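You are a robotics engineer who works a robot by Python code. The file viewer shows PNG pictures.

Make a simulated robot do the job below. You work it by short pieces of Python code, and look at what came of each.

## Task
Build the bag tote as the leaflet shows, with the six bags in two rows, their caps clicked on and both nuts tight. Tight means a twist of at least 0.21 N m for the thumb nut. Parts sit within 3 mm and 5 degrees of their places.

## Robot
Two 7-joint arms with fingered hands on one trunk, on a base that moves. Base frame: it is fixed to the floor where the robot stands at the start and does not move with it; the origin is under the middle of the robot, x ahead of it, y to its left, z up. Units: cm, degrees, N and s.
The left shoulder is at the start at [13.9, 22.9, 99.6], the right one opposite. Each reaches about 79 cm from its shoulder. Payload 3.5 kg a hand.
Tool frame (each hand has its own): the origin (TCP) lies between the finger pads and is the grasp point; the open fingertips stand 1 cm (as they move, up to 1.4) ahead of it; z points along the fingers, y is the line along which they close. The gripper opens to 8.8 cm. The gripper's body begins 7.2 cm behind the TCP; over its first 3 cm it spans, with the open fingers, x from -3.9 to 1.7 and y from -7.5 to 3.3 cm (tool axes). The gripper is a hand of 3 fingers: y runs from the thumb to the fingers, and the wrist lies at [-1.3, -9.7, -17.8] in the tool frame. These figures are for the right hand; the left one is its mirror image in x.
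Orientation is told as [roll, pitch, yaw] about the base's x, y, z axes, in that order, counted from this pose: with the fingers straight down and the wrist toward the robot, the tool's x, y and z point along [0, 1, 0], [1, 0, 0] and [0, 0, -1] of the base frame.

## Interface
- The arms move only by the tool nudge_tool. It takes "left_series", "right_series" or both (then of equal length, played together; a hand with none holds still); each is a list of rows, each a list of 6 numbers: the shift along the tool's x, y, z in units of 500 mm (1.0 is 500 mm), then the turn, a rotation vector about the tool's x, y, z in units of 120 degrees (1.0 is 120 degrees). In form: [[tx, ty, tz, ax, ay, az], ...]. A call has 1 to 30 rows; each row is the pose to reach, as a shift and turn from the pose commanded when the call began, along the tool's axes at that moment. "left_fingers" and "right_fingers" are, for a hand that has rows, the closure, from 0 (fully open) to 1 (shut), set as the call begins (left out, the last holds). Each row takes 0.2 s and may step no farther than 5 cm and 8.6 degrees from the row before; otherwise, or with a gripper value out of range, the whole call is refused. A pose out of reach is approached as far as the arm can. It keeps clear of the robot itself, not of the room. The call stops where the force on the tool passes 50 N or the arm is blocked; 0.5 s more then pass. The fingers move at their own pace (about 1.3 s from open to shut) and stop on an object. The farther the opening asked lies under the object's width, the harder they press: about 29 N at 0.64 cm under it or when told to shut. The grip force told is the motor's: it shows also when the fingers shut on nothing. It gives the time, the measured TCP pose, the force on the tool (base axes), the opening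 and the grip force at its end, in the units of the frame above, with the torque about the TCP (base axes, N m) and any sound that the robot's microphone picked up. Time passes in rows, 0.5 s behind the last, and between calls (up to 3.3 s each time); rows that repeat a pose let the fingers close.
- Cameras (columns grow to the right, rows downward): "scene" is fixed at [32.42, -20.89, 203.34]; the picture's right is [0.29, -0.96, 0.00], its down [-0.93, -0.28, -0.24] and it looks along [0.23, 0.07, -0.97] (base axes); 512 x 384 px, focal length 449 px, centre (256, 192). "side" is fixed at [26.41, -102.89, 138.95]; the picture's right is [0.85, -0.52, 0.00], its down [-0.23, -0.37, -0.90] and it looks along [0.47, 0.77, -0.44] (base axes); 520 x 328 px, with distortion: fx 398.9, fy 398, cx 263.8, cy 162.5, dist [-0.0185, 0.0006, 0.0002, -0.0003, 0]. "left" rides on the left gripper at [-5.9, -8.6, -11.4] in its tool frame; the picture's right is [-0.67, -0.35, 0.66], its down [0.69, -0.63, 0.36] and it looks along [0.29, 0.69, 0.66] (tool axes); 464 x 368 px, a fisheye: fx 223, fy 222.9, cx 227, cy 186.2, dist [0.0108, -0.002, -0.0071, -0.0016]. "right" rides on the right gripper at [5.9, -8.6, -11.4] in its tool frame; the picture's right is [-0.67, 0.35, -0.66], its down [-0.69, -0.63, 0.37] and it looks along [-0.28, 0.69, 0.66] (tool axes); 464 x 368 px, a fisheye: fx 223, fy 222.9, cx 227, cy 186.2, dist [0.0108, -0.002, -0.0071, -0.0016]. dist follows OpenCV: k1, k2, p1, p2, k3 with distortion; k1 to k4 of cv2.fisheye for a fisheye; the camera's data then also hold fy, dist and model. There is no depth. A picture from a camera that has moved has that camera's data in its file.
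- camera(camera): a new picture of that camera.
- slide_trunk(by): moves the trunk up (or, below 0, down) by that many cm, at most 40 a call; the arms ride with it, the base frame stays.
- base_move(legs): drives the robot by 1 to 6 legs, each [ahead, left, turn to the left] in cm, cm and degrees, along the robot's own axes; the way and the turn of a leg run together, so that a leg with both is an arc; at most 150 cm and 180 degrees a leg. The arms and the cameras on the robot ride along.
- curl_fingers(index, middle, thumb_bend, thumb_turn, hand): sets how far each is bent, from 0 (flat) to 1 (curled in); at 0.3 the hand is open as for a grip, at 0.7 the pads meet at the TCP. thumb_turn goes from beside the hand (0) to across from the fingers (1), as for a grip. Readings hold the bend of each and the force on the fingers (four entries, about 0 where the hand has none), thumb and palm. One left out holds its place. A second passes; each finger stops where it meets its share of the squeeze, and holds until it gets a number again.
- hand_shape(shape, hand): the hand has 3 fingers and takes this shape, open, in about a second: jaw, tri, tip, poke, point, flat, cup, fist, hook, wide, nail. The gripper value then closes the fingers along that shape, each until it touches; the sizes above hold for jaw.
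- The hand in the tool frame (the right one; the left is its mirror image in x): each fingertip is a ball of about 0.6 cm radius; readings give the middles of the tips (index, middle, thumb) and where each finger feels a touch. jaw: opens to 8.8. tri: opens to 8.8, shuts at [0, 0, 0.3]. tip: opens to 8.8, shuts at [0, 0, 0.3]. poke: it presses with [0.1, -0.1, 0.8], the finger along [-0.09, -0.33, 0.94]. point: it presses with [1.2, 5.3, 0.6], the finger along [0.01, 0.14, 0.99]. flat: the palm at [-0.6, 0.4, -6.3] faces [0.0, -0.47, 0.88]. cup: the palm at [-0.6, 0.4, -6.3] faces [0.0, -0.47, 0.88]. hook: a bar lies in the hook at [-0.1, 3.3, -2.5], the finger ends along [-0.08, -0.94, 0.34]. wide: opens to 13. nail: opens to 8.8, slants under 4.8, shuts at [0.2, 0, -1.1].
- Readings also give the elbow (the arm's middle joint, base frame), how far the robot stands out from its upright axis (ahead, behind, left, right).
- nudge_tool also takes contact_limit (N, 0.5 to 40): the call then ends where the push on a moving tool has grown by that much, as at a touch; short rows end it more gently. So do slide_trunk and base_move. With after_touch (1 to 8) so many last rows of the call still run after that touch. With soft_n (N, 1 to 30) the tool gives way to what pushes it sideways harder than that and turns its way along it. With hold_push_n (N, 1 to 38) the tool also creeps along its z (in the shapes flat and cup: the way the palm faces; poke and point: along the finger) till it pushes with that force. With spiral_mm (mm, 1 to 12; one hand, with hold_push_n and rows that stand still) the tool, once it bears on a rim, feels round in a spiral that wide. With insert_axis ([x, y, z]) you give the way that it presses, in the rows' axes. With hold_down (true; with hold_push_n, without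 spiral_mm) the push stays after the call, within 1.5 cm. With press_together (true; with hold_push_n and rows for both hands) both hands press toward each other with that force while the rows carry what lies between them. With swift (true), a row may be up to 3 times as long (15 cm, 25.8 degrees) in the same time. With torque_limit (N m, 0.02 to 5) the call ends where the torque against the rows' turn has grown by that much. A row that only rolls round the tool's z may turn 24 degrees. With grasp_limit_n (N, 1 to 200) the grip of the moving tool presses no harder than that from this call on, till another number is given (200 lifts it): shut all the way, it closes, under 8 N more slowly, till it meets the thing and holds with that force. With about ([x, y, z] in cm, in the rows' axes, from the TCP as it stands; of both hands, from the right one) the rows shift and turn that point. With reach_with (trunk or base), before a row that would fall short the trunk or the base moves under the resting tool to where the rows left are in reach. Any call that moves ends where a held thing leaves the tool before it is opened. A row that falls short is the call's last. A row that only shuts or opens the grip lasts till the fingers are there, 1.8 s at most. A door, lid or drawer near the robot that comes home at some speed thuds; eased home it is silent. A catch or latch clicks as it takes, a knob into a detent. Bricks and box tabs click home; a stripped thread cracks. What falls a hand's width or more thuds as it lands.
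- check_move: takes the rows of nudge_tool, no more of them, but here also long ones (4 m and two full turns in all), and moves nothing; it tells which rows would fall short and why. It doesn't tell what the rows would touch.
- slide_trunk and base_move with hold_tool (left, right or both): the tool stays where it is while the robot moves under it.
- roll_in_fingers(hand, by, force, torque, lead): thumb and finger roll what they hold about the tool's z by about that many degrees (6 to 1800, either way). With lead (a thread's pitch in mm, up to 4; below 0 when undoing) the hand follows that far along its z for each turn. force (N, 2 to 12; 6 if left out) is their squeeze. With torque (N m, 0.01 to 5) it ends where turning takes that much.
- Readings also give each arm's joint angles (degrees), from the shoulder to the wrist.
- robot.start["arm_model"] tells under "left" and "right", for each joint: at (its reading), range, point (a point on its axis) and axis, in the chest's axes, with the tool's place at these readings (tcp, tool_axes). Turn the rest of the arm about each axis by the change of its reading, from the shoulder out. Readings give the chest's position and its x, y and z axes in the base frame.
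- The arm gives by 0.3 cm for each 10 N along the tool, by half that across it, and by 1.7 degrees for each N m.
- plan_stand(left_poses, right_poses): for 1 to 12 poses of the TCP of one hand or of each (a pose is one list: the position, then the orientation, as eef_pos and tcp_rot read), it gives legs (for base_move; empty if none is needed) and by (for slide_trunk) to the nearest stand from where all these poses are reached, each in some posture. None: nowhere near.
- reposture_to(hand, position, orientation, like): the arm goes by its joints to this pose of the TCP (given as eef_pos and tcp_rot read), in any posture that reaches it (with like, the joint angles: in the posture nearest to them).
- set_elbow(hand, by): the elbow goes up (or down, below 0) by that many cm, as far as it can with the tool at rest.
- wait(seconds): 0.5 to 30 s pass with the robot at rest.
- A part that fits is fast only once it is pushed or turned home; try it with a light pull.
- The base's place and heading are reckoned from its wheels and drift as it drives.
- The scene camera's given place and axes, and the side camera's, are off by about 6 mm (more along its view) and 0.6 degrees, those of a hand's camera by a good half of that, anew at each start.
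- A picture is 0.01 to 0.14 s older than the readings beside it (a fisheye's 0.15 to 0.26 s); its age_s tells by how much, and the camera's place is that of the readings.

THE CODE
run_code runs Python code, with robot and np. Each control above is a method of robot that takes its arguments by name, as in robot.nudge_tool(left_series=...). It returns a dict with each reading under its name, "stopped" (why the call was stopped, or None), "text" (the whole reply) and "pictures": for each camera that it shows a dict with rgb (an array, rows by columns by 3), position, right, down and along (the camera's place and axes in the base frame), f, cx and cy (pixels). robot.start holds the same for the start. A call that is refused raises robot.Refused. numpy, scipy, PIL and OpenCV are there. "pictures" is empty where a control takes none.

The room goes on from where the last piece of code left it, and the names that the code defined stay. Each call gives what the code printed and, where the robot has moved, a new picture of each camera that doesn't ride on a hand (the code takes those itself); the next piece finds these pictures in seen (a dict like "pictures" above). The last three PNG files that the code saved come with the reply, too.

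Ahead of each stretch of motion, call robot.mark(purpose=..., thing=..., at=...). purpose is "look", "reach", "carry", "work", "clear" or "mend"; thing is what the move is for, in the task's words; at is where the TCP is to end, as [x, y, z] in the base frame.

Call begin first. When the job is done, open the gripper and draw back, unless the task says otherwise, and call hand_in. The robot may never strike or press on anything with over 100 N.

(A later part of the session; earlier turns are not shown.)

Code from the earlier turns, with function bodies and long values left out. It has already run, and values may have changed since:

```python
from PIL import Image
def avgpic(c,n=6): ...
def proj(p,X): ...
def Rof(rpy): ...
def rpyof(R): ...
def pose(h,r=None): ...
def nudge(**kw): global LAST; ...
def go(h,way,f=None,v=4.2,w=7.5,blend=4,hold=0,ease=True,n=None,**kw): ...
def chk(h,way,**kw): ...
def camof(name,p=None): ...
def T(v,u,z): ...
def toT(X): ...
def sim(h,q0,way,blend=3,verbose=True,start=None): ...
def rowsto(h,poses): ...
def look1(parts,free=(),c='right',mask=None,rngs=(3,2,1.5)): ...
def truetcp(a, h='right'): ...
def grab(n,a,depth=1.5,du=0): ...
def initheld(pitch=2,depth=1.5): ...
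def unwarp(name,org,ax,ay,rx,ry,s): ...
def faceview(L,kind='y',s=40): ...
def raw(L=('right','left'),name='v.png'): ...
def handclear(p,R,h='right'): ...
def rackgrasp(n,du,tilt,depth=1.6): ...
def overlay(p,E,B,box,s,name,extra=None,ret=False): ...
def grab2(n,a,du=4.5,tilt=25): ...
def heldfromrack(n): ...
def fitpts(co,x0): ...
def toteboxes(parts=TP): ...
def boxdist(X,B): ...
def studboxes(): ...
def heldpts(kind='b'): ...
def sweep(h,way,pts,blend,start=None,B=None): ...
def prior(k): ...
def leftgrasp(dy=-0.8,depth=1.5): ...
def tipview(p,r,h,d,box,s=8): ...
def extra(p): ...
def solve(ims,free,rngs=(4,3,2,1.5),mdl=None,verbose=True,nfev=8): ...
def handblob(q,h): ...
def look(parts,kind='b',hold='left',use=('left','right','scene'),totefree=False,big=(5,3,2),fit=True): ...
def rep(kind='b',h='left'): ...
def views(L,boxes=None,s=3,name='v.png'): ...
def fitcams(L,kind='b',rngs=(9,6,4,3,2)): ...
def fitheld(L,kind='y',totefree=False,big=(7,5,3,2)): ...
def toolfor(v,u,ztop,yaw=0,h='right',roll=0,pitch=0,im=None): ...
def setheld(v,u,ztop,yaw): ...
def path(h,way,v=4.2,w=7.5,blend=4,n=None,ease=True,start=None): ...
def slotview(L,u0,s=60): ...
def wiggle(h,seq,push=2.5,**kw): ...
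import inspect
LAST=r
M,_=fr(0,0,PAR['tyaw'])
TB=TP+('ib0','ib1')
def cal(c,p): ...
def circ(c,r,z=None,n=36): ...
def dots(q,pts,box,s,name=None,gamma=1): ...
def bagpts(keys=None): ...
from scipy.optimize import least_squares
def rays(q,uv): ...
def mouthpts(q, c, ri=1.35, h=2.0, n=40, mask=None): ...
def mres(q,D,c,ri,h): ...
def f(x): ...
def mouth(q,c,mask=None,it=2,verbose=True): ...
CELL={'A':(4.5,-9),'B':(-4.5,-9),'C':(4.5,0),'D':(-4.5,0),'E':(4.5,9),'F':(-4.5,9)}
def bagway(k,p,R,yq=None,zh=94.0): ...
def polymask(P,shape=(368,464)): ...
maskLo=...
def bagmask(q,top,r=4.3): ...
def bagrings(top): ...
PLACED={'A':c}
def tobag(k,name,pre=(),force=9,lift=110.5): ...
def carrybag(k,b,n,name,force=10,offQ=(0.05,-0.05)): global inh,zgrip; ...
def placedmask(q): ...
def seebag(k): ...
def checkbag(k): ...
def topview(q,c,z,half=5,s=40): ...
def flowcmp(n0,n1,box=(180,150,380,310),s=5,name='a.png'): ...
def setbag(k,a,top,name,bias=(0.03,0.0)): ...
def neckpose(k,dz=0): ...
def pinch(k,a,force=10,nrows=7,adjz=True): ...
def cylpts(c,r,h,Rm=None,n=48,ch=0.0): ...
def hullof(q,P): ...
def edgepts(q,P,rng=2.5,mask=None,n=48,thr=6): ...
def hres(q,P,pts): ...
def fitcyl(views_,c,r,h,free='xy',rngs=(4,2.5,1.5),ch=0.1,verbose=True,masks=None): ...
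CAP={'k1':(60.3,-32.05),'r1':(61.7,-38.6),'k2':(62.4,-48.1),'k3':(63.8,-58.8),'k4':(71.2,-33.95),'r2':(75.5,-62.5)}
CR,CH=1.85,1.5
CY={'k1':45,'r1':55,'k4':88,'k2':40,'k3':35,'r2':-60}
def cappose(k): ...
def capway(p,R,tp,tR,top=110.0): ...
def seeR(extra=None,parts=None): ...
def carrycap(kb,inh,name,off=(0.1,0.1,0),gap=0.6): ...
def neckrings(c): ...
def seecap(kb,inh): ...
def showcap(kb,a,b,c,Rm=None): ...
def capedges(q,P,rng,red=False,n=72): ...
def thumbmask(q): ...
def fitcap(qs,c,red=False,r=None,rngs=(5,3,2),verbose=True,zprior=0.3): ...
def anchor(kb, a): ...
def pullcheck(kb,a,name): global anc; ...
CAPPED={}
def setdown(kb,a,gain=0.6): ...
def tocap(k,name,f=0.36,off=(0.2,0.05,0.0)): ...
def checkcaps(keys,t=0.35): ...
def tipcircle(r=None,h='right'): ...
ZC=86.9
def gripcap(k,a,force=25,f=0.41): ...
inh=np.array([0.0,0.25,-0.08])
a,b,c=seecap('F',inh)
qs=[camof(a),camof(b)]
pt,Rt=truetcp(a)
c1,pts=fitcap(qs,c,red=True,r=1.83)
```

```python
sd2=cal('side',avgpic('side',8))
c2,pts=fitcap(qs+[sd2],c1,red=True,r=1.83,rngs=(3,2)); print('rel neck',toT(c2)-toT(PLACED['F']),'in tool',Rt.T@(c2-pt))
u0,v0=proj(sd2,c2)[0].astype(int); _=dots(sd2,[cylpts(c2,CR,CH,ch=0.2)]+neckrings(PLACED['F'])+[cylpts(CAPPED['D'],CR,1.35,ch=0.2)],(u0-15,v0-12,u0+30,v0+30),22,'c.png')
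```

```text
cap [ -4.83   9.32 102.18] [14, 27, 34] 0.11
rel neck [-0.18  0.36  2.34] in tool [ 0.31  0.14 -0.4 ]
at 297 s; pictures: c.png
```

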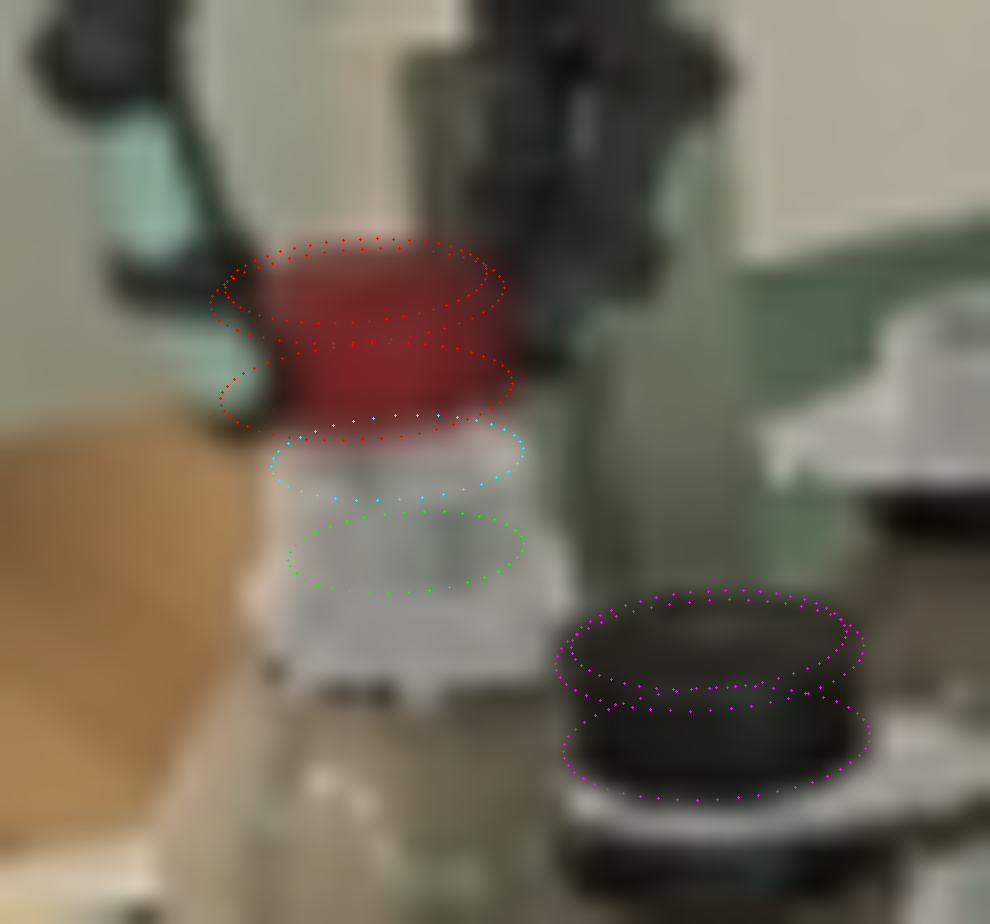

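```python
def landcap(kb,a,inh,name,gain=0.9):
    pt,Rt=truetcp(a); p,R=pose('right'); c=pt+Rt@inh; d=PLACED[kb]-c; gap=-d[2]-CH; d[2]=0
    tR=Rof([0,0,rpyof(Rt)[2]])@Rt.T@R; tp=p+d*gain
    robot.mark(purpose='work',thing=name,at=list(tp-[0,0,gap+1.15]))
    r=nudge(right_series=rowsto('right',[(tp-[0,0,x],tR) for x in np.arange(0.05,gap+1.4,0.2)]),contact_limit=5)
    a,b,c=seecap(kb,inh); print('rel neck',toT(c)-toT(PLACED[kb]),tipcircle()); showcap(kb,a,b,c); return a,b,c
inh=np.array([0.26,0.18,-0.3])
a,b,c=landcap('F',a,inh,'red cap')
```

```text
t=298.9 stopped=stopped in row 8 (right hand): the force on the tool changed by as much as was asked; the commanded pose now lies on the row's line, as far along as the tool got
 right: pos [61.55, -0.19, 101.18] rot [-0.1, 0.0, 12.1] F [-0.9, -0.5, 2.3] T [-0.01, -0.04, 0.01] w 2.3 grip 25.1 ff [17.0, 5.0, 0.0, 0.0, 23.3, 0.0] q [140.2, 26.6, -99.8, 99.9, 106.9, -72.9, 114.9]
  >> right joints allow a turn about the tool's z of: [40.0, -140.0] | stopped in row 8 (right hand): the force on the tool changed by as much as was asked; the commanded pose now lies on the row's line, as far along as the tool got
{'r113': (228, 0.2)}
r113 [-0.05 -0.1   0.09  0.02  0.17  0.05]
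{'l114': (229, 0.13)}
l114 [ 0.05  0.21 -0.11 -0.13  0.01  0.01]
off [-0.11 -0.08  0.03] [-0.17 -0.15 12.02]
rel neck [-0.08 -0.16  1.61] [ 0.38 -0.02  2.11]
at 299 s; pictures: scene, side, a.png
```

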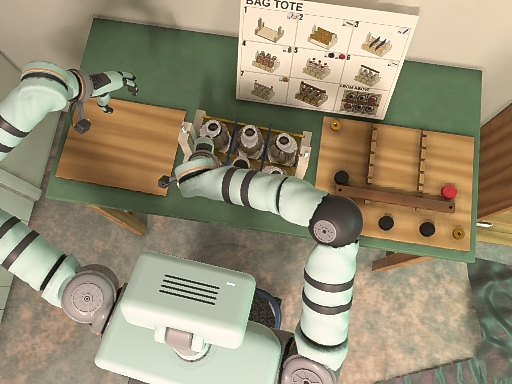

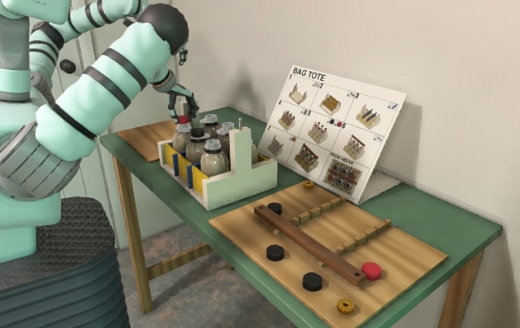

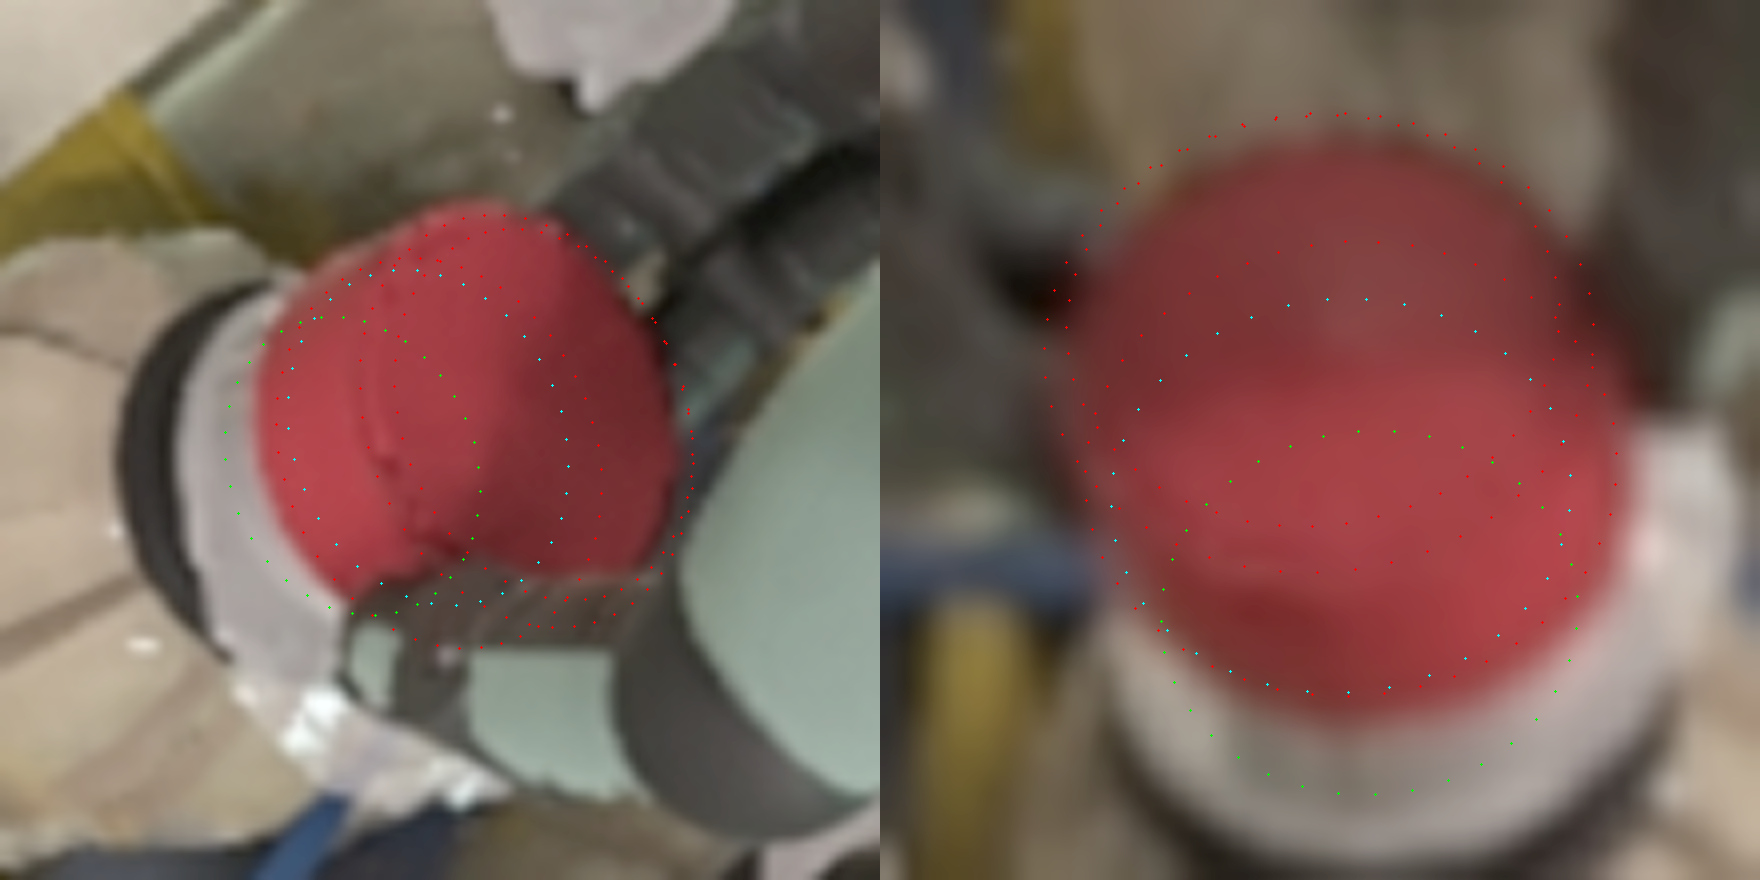

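```python
qs=[camof(a),camof(b),cal('side',avgpic('side',8))]; pt,Rt=truetcp(a)
c2,pts=fitcap(qs,c,red=True,r=1.83,rngs=(4,3,2)); print('rel neck',toT(c2)-toT(PLACED['F']),'in tool',Rt.T@(c2-pt))
flowcmp('l112',b,box=(345,85,425,165),s=10,name='b.png')
```

```text
cap [ -4.83   8.99 101.37] [18, 29, 36] 0.1
rel neck [-0.19  0.03  1.53] in tool [ 0.46  0.1  -0.22]
at 299 s; pictures: b.png
```

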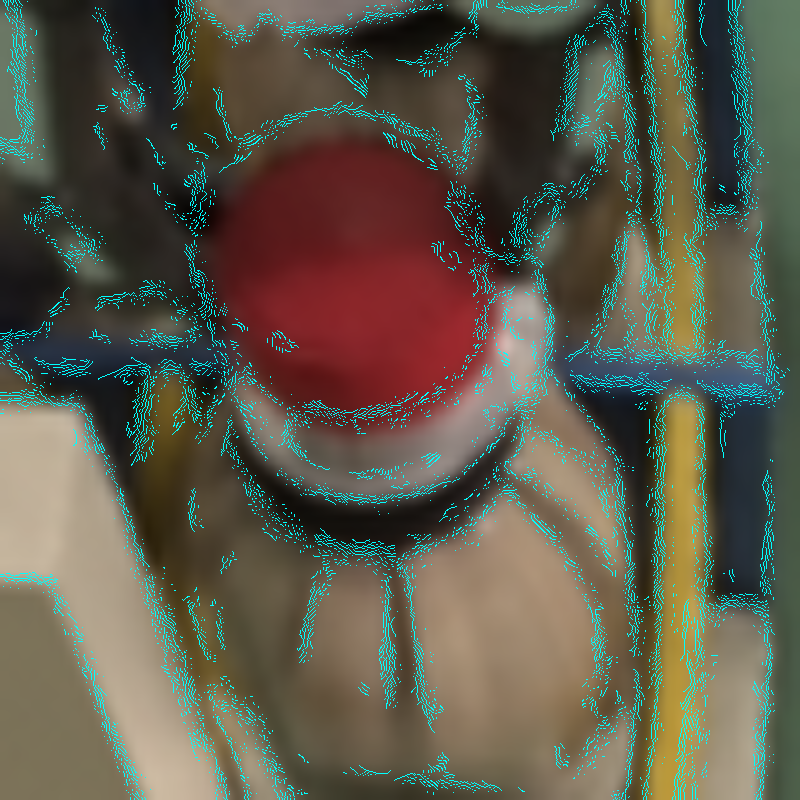

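```python
p,R=pose('right'); d=M@[0.14,-0.02,0]
r=nudge(right_series=rowsto('right',[(p+d+[0,0,0.08],R),(p+d,R)]))
a,b,c=seecap('F',inh); qs=[camof(a),camof(b),cal('side',avgpic('side',8))]; pt,Rt=truetcp(a)
c2,pts=fitcap(qs,c2+d,red=True,r=1.83,rngs=(4,3,2)); print('rel neck',toT(c2)-toT(PLACED['F']),'in tool',Rt.T@(c2-pt))
p1=pose('right')[0]
r=nudge(right_series=[[0]*6]*6,hold_push_n=30)
print(pose('right')[0]-p1,r['right_fingertips'],tipcircle())
a,b,c=seecap('F',inh); qs=[camof(a),camof(b),cal('side',avgpic('side',8))]; pt,Rt=truetcp(a)
c2,pts=fitcap(qs,c,red=True,r=1.83,rngs=(4,3,2)); print('rel neck',toT(c2)-toT(PLACED['F']),'in tool',Rt.T@(c2-pt)); showcap('F',a,b,c2)
```

```text
t=299.4 stopped=None
 right: pos [61.83, -0.07, 101.11] rot [-0.1, 0.0, 12.1] F [-0.2, -0.4, 1.8] T [0.01, -0.01, -0.03] w 2.28 grip 25.0 ff [17.1, 4.9, 0.0, 0.0, 23.4, 0.0] q [140.1, 26.5, -99.8, 99.7, 106.9, -72.8, 114.6]
  >> right joints allow a turn about the tool's z of: [40.0, -140.0]
{'r115': (225, 0.21)}
r115 [-0.06  0.    0.01  0.03  0.15  0.08]
{'l116': (228, 0.14)}
l116 [ 0.03  0.18 -0.1  -0.12  0.01  0.03]
off [-0.   -0.02  0.02] [-0.13 -0.15 12.01]
cap [ -4.82   9.   101.36] [17, 28, 34] 0.11
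rel neck [-0.17  0.05  1.52] in tool [ 0.45 -0.07 -0.28]
t=301.1 stopped=None
 right: pos [61.76, -0.26, 99.53] rot [0.1, -0.1, 12.2] F [0.3, -0.5, 19.6] T [0.02, 0.03, -0.04] w 2.22 grip 24.1 ff [18.8, 8.1, 0.0, 0.0, 25.7, 0.1] q [138.7, 25.6, -100.7, 100.2, 104.1, -71.7, 116.4]
  >> right joints allow a turn about the tool's z of: [30.0, -140.0] | heard: snap
[-0.07 -0.19 -1.58] [[0.73, 2.14, 0.37], [-0.97, 1.43, 0.31], [-0.13, -2.06, 0.2]] [ 0.64 -0.03  2.17]
{'r117': (202, 0.19)}
r117 [-0.12  0.01  0.06  0.07  0.23  0.05]
{'l118': (241, 0.16)}
l118 [ 0.02  0.13 -0.1  -0.05 -0.03 -0.03]
off [-0.02 -0.04  0.08] [ 0.01 -0.32 12.13]
cap [ -4.71   9.09 100.19] [13, 15, 32] 0.16
rel neck [-0.06  0.13  0.35] in tool [ 0.67  0.15 -0.74]
at 301 s; pictures: scene, side, a.png
```

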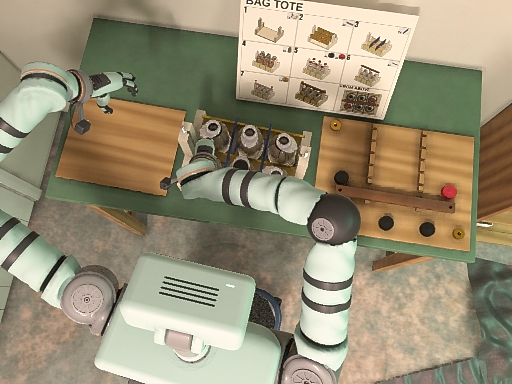

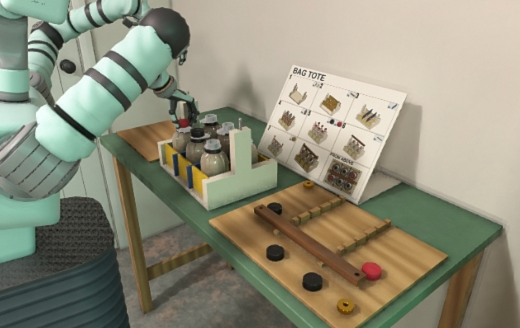

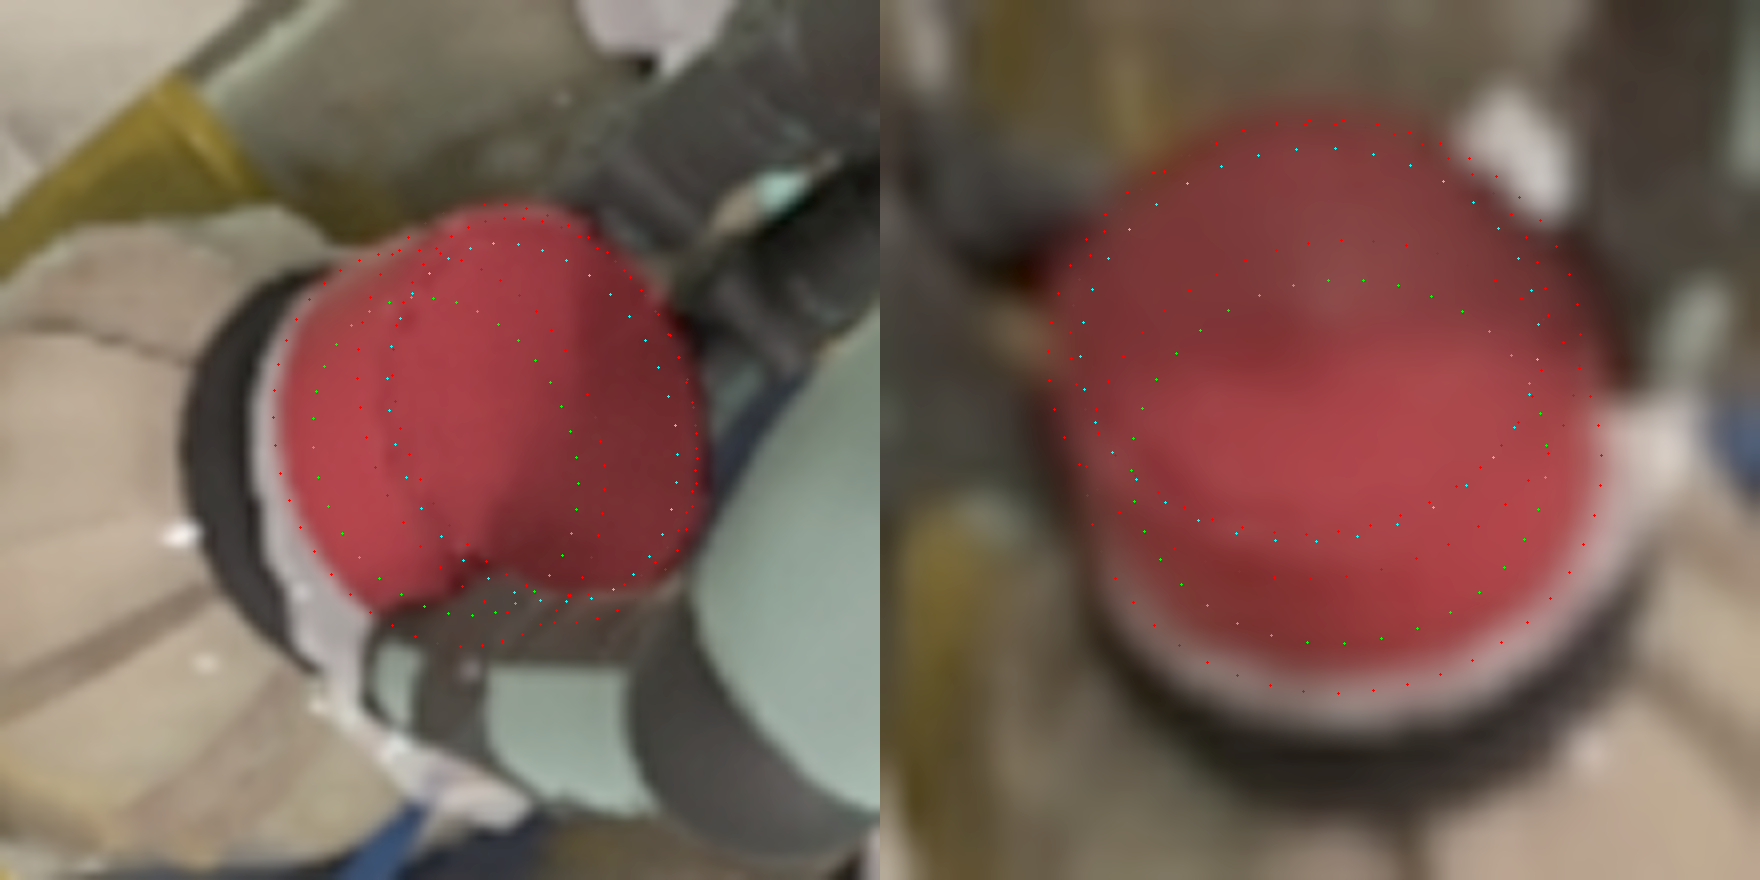

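```python
def pullcheck(kb,a,name,gain=0.8):
    global anc
    anc=anchor(kb,a); p,R=pose('right'); v,u=CELL[kb]; d=T(v+0.04,u,0)-PLACED[kb]; d[2]=0; d*=gain
    if np.linalg.norm(d)<0.1: d*=0
    z=max(0,LAST['right_ft_force'][2])*0.03+0.45
    robot.mark(purpose='work',thing=name,at=list(p+d))
    r=nudge(right_series=rowsto('right',[(p+[0,0,z*0.6],R),(p+[0,0,z]+d*0.5,R),(p+[0,0,z]+d,R),(p+[0,0,z]+d,R),(p+[0,0,z]+d,R)]))
    a=seeR(); pt,Rt=truetcp(a); print('neck',toT(pt+Rt@anc[0]),'foot',toT(pt+Rt@anc[1]),tipcircle())
    return a
a0=a; a=pullcheck('F',a,'red cap')
flowcmp(a0,a,box=(110,180,270,300),s=7,name='a.png')
```

```text
t=302.6 stopped=None
 right: pos [61.99, -0.04, 99.9] rot [-0.1, 0.3, 12.2] F [-0.2, 0.1, -2.2] T [0.0, 0.05, -0.04] w 2.34 grip 18.1 ff [11.8, 6.5, 0.0, 0.0, 16.8, 0.1] q [139.0, 25.8, -100.4, 99.8, 105.2, -72.2, 115.6]
  >> right joints allow a turn about the tool's z of: [30.0, -140.0]
{'r119': (198, 0.17)}
r119 [-0.2  -0.09  0.06  0.    0.02  0.07]
neck [ -4.41   9.31 100.15] foot [-4.55  9.27 86.45] [0.41 0.   2.16]
at 303 s; pictures: scene, side, a.png
```

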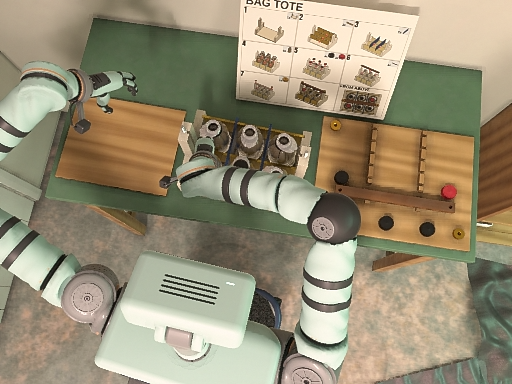

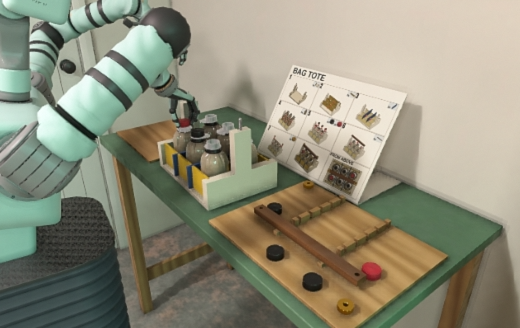

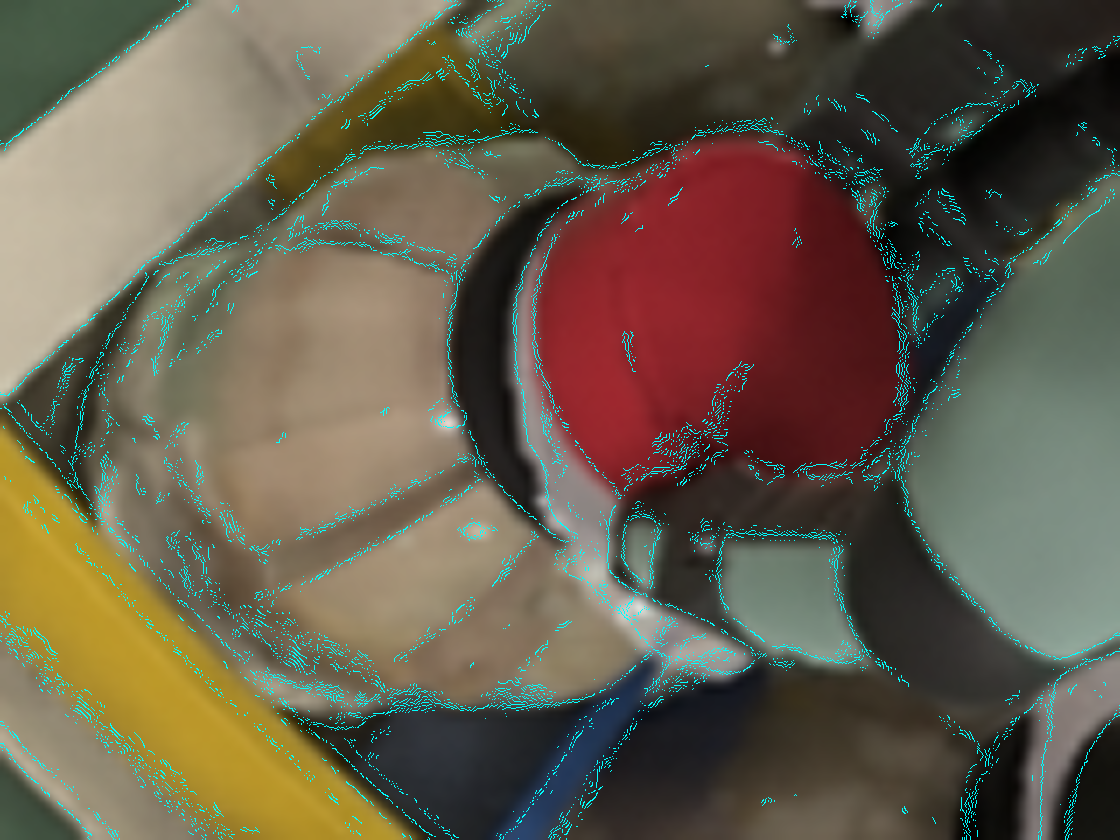

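```python
def measure(kb,guess,red):
    a,b,_=seecap(kb,inh); qs=[camof(a),camof(b),cal('side',avgpic('side',6))]
    c2,pts=fitcap(qs,guess,red=red,r=1.83,rngs=(4,3,2)); return a,b,c2
pt,Rt=truetcp(a); a,b,c2=measure('F',pt+Rt@anc[0]+[0,0,0.35],True)
anc=(anc[0]+[-0.08,-0.08,0.05],anc[1]+[-0.08,-0.08,0.05])
setdown('F',a,gain=0.8)
pt,Rt=truetcp(seeR()); a,b,c2=measure('F',PLACED['F']+[0,0,0.35],True)
```

```text
Traceback (most recent call last):
  File "code135", line 12, in seecap
    p,R=pose('right'); a=seeR(); q=camof(a); pt,Rt=truetcp(a); c=pt+Rt@inh
                         ~~~~^^
  File "code133", line 13, in seeR
    return look1(parts or TB+('leaf','tray','handle'),c='right',mask=m)
  File "code31", line 13, in look1
    cnt[0]+=1; a=f'{c[0]}{cnt[0]}'; addim(a,c,avgpic(c,3),mask=mask,parts=parts)
                                              ~~~~~~^^^^^
  File "code3", line 3, in avgpic
    ps=[robot.camera(camera=c)['pictures'][c] for i in range(n)]
        ~~~~~~~~~~~~^^^^^^^^^^
RecursionError: maximum recursion depth exceeded
at 303 s; pictures: none, as the robot has not moved
```

```python
import linecache,ast
meascap=measure
def lastdef(name,skip=0):
    found=[]
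    for fn in sorted([f for f in linecache.cache if f.startswith('code')],key=lambda s:int(s[4:])):
        src=''.join(linecache.cache[fn][2])
        try: tree=ast.parse(src)
        except Exception: continue
        for nd in tree.body:
            if isinstance(nd,ast.FunctionDef) and nd.name==name: found.append((fn,ast.get_source_segment(src,nd)))
    return found
F=lastdef('measure'); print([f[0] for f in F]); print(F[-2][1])
```

```text
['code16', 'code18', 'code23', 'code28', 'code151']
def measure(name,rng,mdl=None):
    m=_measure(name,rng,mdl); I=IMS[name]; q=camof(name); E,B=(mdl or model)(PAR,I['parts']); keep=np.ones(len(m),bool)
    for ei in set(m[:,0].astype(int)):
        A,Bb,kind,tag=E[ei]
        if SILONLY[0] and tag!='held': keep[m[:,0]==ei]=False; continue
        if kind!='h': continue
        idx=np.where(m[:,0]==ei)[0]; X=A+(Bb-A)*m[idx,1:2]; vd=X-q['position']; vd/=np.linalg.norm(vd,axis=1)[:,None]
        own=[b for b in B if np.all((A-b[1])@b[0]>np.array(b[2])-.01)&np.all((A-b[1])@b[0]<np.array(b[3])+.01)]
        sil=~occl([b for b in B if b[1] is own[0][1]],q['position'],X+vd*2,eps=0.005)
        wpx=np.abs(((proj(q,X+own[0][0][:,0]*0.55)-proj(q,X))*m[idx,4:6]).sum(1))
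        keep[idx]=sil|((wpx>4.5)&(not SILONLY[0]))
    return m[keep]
at 303 s; pictures: none, as the robot has not moved
```

```python
exec(F[-2][1])
pt,Rt=truetcp(a); a,b,c2=meascap('F',pt+Rt@anc[0]+[0,0,0.35],True)
anc=(anc[0]+[-0.08,-0.08,0.05],anc[1]+[-0.08,-0.08,0.05])
setdown('F',a,gain=0.8)
a,b,c2=meascap('F',PLACED['F']+[0,0,0.35],True)
```

```text
{'r317': (198, 0.17)}
r317 [-0.2  -0.09  0.06  0.    0.02  0.07]
{'l318': (240, 0.13)}
l318 [-0.03  0.18 -0.05 -0.06 -0.02  0.01]
off [ 0.01 -0.18  0.14] [-0.06  0.27 12.15]
cap [ -4.55   9.03 100.29] [13, 20, 31] 0.31
t=303.9 stopped=stopped in row 4 (right hand): the force on the tool changed by as much as was asked; the commanded pose now lies on the row's line, as far along as the tool got
 right: pos [62.02, -0.34, 99.63] rot [-0.1, 0.3, 12.1] F [0.6, 0.2, -0.3] T [0.01, 0.07, -0.05] w 2.4 grip 19.8 ff [13.4, 6.7, 0.1, 0.0, 18.7, 0.1] q [138.8, 26.0, -100.5, 99.9, 105.0, -72.1, 115.4]
  >> right joints allow a turn about the tool's z of: [40.0, -140.0] | stopped in row 4 (right hand): the force on the tool changed by as much as was asked; the commanded pose now lies on the row's line, as far along as the tool got
{'r319': (209, 0.21)}
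r319 [-0.12 -0.11 -0.03  0.12  0.16  0.04]
down: neck [-4.45  8.9  99.98] foot [-4.55  8.86 86.28]
{'r320': (214, 0.22)}
r320 [-0.12 -0.12 -0.03  0.12  0.16  0.03]
{'l321': (241, 0.13)}
l321 [-0.02  0.19 -0.06 -0.07 -0.01  0.02]
off [-0.01 -0.17 -0.02] [-0.14  0.1  12.1 ]
cap [ -4.4    8.92 100.26] [14, 20, 30] 0.21
at 304 s; pictures: scene, side
```

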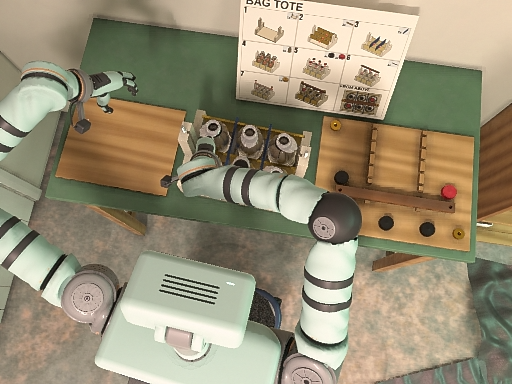

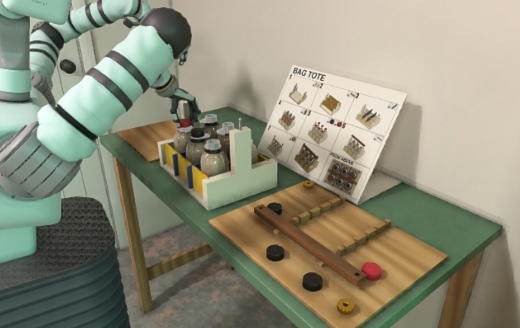

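```python
p,R=pose('right'); g,Rg=cappose('k4'); chk('right',capway(p,R,g,Rg,top=111),blend=7)
CY['k4']=75
g,Rg=cappose('k4'); chk('right',capway(p,R,g,Rg,top=111),blend=7); sim('right',LAST['right_joint angles'],capway(p,R,g,Rg,top=111),blend=7)
sweep('right',capway(p,R,g,Rg,top=111),p+np.array([[0,3.5,0.9],[0,-3.5,0.9]])@R.T,7)
```

```text
right check: every row is in reach
right fingertips at the last pose, as now bent (base frame): [[70.5, -31.8, 86.6], [71.9, -32.6, 86.7], [70.5, -36.1, 86.8]]
right check: every row is in reach
right fingertips at the last pose, as now bent (base frame): [[70.7, -31.8, 86.6], [72.0, -32.7, 86.7], [70.3, -36.0, 86.8]]
[ 79.  72. -71.  92. 136. -62. -33.] elbow [ 44.78 -58.17 109.89] min clear [26.7 20.  16.1 15.2] margin 10
held clearance [ 4.4  4.4  4.4  4.5  5.2  6.1  7.2  8.6  9.6 10.4 11.3 12.3 13.3 11.9 10.6  9.2  7.8  6.5  5.4  4.7  4.3  4.4  4.1  3.9  3.9  4.3  4.9  5.6  6.2  6.9  7.1
  7.1  7.1  7.1  7.1  7.1  7.1  7.1  7.1  7.1  7.1  7.1  7.1  7.1  7.1] {'knuckle': 3.4, 'palm': 7.1, 'flange': 11.3, 'wrist': 15.3, 'cam': 12.1}
at 304 s; pictures: scene, side
```

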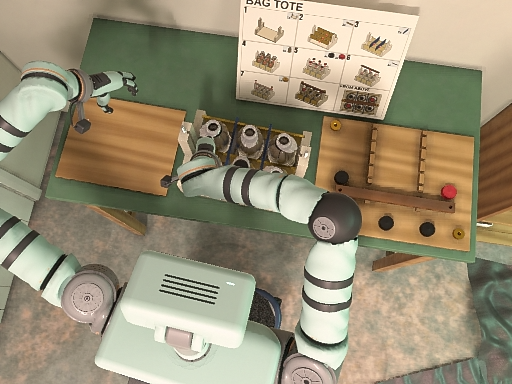

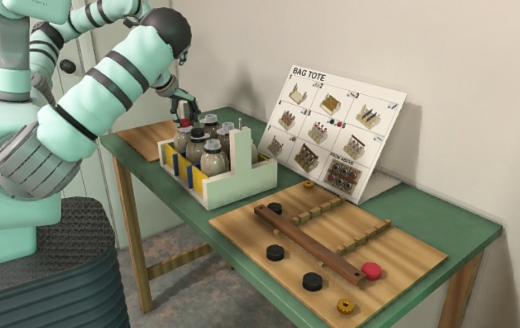

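```python
CY['k4']=78
a=tocap('k4','black cap',f=0.41)
checkcaps('DF'); raw(('right',))
```

```text
[ 81.  72. -70.  90. 139. -67. -34.] elbow [ 45.09 -57.89 110.32] min clear [26.7 20.2 16.1 15.2] margin 8
t=310.3 stopped=None
 right: pos [71.04, -34.0, 88.87] rot [0.1, -0.1, 78.0] F [0.5, 0.6, -0.8] T [0.0, 0.02, 0.01] w 5.21 grip 0.1 ff [0.0, 0.0, 0.1, 0.0, 0.0, 0.0] q [80.2, 71.8, -68.4, 90.3, 138.2, -67.7, -33.2]
  >> right joints allow a turn about the tool's z of: [180.0, -60.0]
{'r322': (186, 0.26)}
r322 [-0.21  0.2  -0.15  0.04 -0.03  0.12]
{'l323': (234, 0.14)}
l323 [-0.02  0.07 -0.01 -0.02  0.02  0.06]
D cap at [ -4.65  -0.04 100.19] err [-0.15 -0.04] 0.15 r 1.87 [39, 49]
F cap at [ -4.15   9.04 100.19] err [0.35 0.04] 0.36 r 1.86 [54, 30]
at 310 s; pictures: scene, side, b.png, v.png
```

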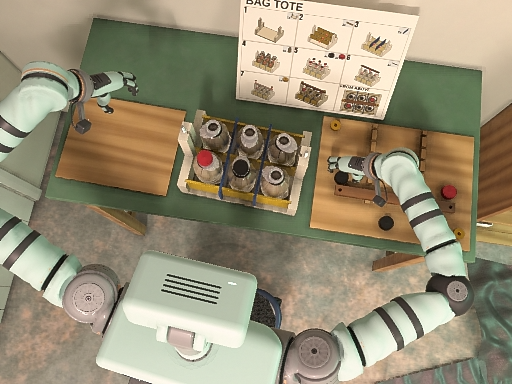

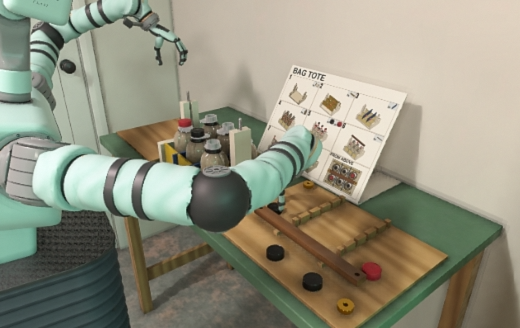

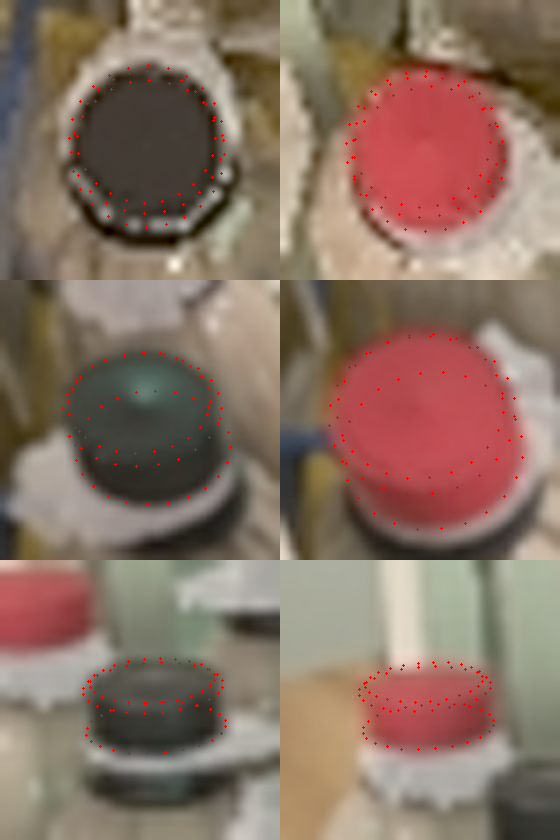

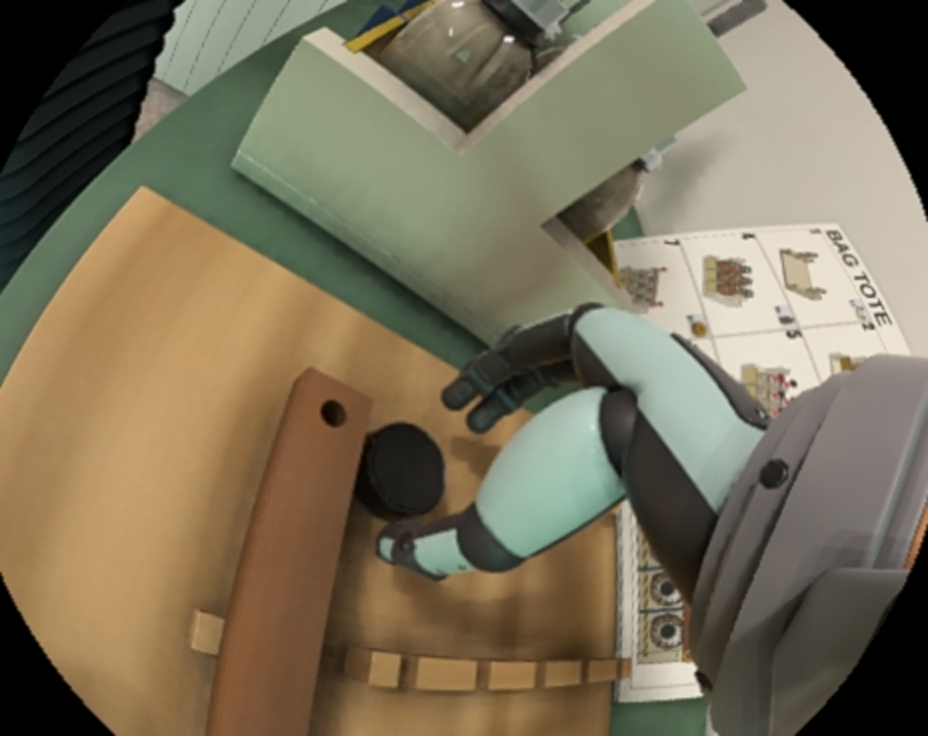

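```python
PLACED['F']=np.r_[CAPPED['F'][:2],99.84]; PLACED['D']=np.r_[CAPPED['D'][:2],99.84]
ZC=86.85
src=inspect.getsource(gripcap).replace("Rg@[0.08,0.0,0]","Rg@[-0.02,0.08,0]"); exec(src)
a,c=gripcap('k4',a)
```

```text
cap [ 70.76 -34.01  87.12] [-0.06 -0.02  0.  ] in tool [0.2  0.24 1.63]
t=311.7 stopped=None
 right: pos [70.83, -33.74, 86.91] rot [-0.3, 0.1, 78.0] F [0.0, 0.5, -0.3] T [0.01, -0.03, 0.01] w 5.21 grip 0.1 ff [0.0, 0.1, 0.0, 0.0, 0.1, 0.0] q [78.1, 70.8, -68.5, 90.6, 135.7, -65.2, -34.3]
  >> right joints allow a turn about the tool's z of: [140.0, -70.0]
{'r324': (150, 0.27)}
r324 [ 0.    0.2  -0.13  0.04 -0.08  0.19]
before closing, in tool [ 0.08 -0.06 -0.22]
t=313.4 stopped=None
 right: pos [70.83, -33.74, 86.91] rot [-0.3, 0.1, 78.0] F [0.2, -0.9, 0.1] T [0.0, -0.04, 0.0] w 2.78 grip 25.3 ff [16.1, 7.3, 0.0, 0.1, 23.6, 0.0] q [78.2, 70.8, -68.6, 90.7, 135.7, -65.2, -34.3]
  >> right joints allow a turn about the tool's z of: [140.0, -70.0]
[[0.53, 1.99, 0.3], [-1.02, 1.98, 0.35], [-0.06, -2.21, 0.16]] [[0.5, 1.76, 0.27], [-0.8, 1.47, 0.27], [-0.04, -1.92, 0.2]] [-0.23 -0.04  2.17]
{'r325': (150, 0.25)}
r325 [-0.02  0.22 -0.09  0.04 -0.07  0.19]
tcp [ 70.87 -33.97  86.86] [-0.11  0.07 77.93] cap as before in tool [ 0.09 -0.06 -0.26]
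at 313 s; pictures: scene, side, a.png
```

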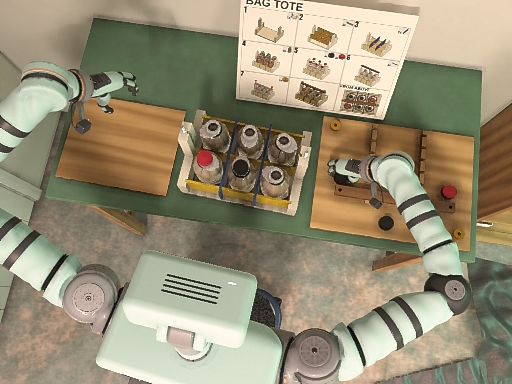

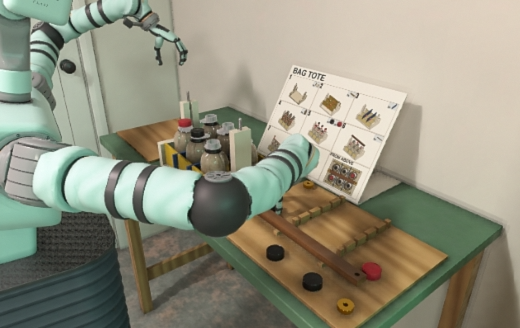

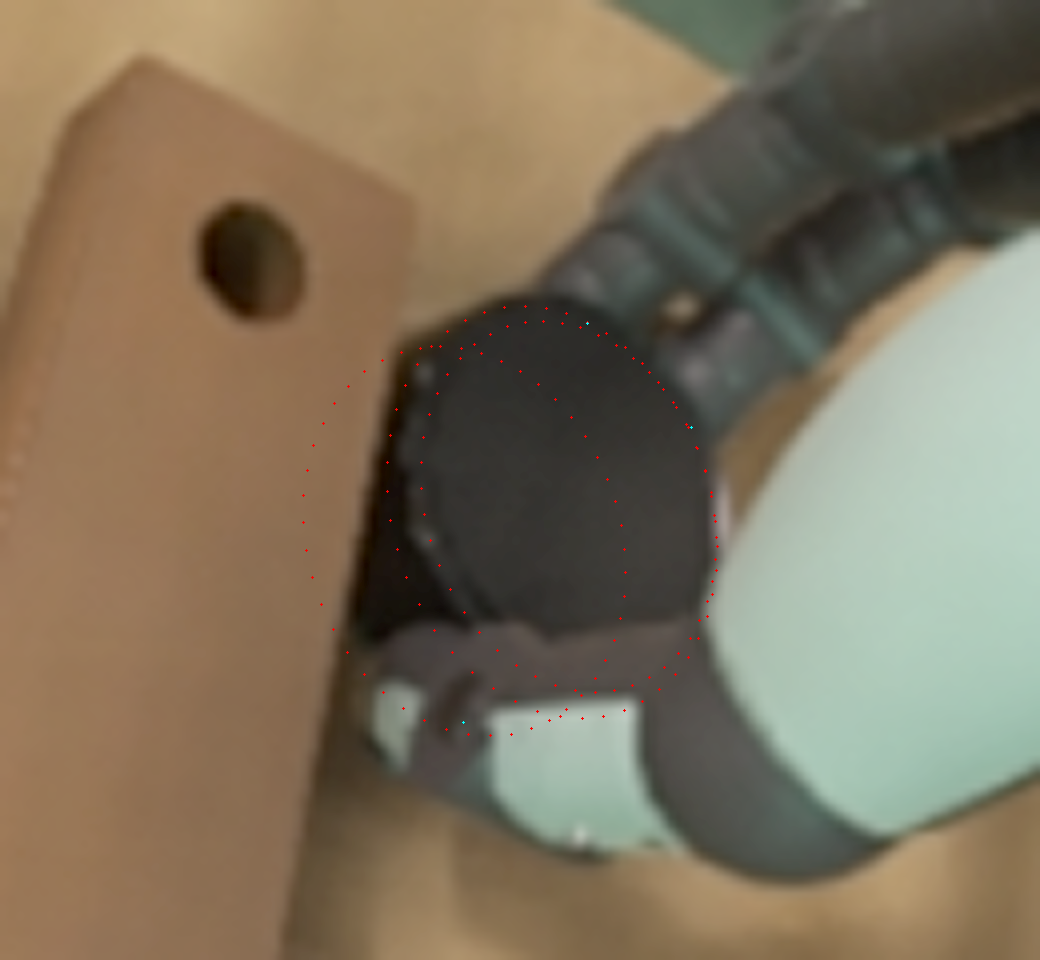

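```python
inh=np.array([-0.03,0.1,-0.35])
carrycap('E',inh,'black cap',off=(0.0,-0.15,0.1),gap=0.45)
def locatecap(kb,red=False):
    a,b,c=seecap(kb,inh); qs=[camof(a),camof(b),cal('side',avgpic('side',6))]; pt,Rt=truetcp(a)
    c2,pts=fitcap(qs,c,red=red,r=1.82,rngs=(5,3,2),zprior=0.2); tc=tipcircle()
    print('prior rel neck',toT(c)-toT(PLACED[kb]),'| fit rel neck',toT(c2)-toT(PLACED[kb]),'in tool',Rt.T@(c2-pt),'tips',tc)
    showcap(kb,a,b,c2); u0,v0=proj(qs[2],c2)[0].astype(int); dots(qs[2],[cylpts(c2,CR,CH,ch=0.2)]+neckrings(PLACED[kb]),(u0-15,v0-12,u0+15,v0+18),20,'c.png')
    return a,b,c2,Rt.T@(c2-pt)
a,b,c2,ih=locatecap('E')
```

```text
held clearance [ 8.2  8.2  8.2  8.2  8.2  8.2  8.2  8.2  8.2  8.2  8.2  8.1  8.   7.8  7.4  6.4  5.4  4.4  3.5  2.9  2.7  2.7  2.9  3.5  4.4  5.6  6.8  8.2  9.6 10.9 12.2
 11.9 10.6  9.3  8.   6.7  5.4  4.   3.1  2.9  2.9  2.9] {'knuckle': 3.9, 'palm': 6.1, 'flange': 9.0, 'wrist': 13.0, 'cam': 7.9}
t=318.6 stopped=None
 right: pos [70.46, 0.63, 101.48] rot [0.0, 0.0, 34.9] F [0.1, 0.1, -0.5] T [0.02, 0.0, 0.02] w 2.56 grip 17.5 ff [12.4, 6.5, 0.1, 0.0, 17.0, 0.0] q [127.3, 28.1, -94.0, 81.2, 107.0, -60.5, 67.4]
  >> right joints allow a turn about the tool's z of: [40.0, -80.0]
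[[0.46, 1.94, 0.34], [-0.8, 1.79, 0.34], [-0.09, -2.24, 0.19]] [[0.51, 1.75, 0.37], [-0.71, 1.64, 0.35], [-0.06, -1.79, 0.22]] [52.21, -32.56, 123.58]
{'r326': (232, 0.25)}
r326 [-0.26 -0.16  0.1   0.13  0.07 -0.04]
{'l327': (184, 0.15)}
l327 [-0.05  0.1  -0.06 -0.05 -0.01  0.  ]
off [ 0.05 -0.28  0.16] [-0.03 -0.12 34.99]
cap [  3.95   9.05 101.81] [21, 20, 47] 0.2
prior rel neck [-0.18  0.03  1.83] | fit rel neck [-0.26  0.08  1.97] in tool [ 0.06  0.06 -0.49] tips [ 0.07 -0.13  2.11]
at 319 s; pictures: scene, side, a.png, c.png
```

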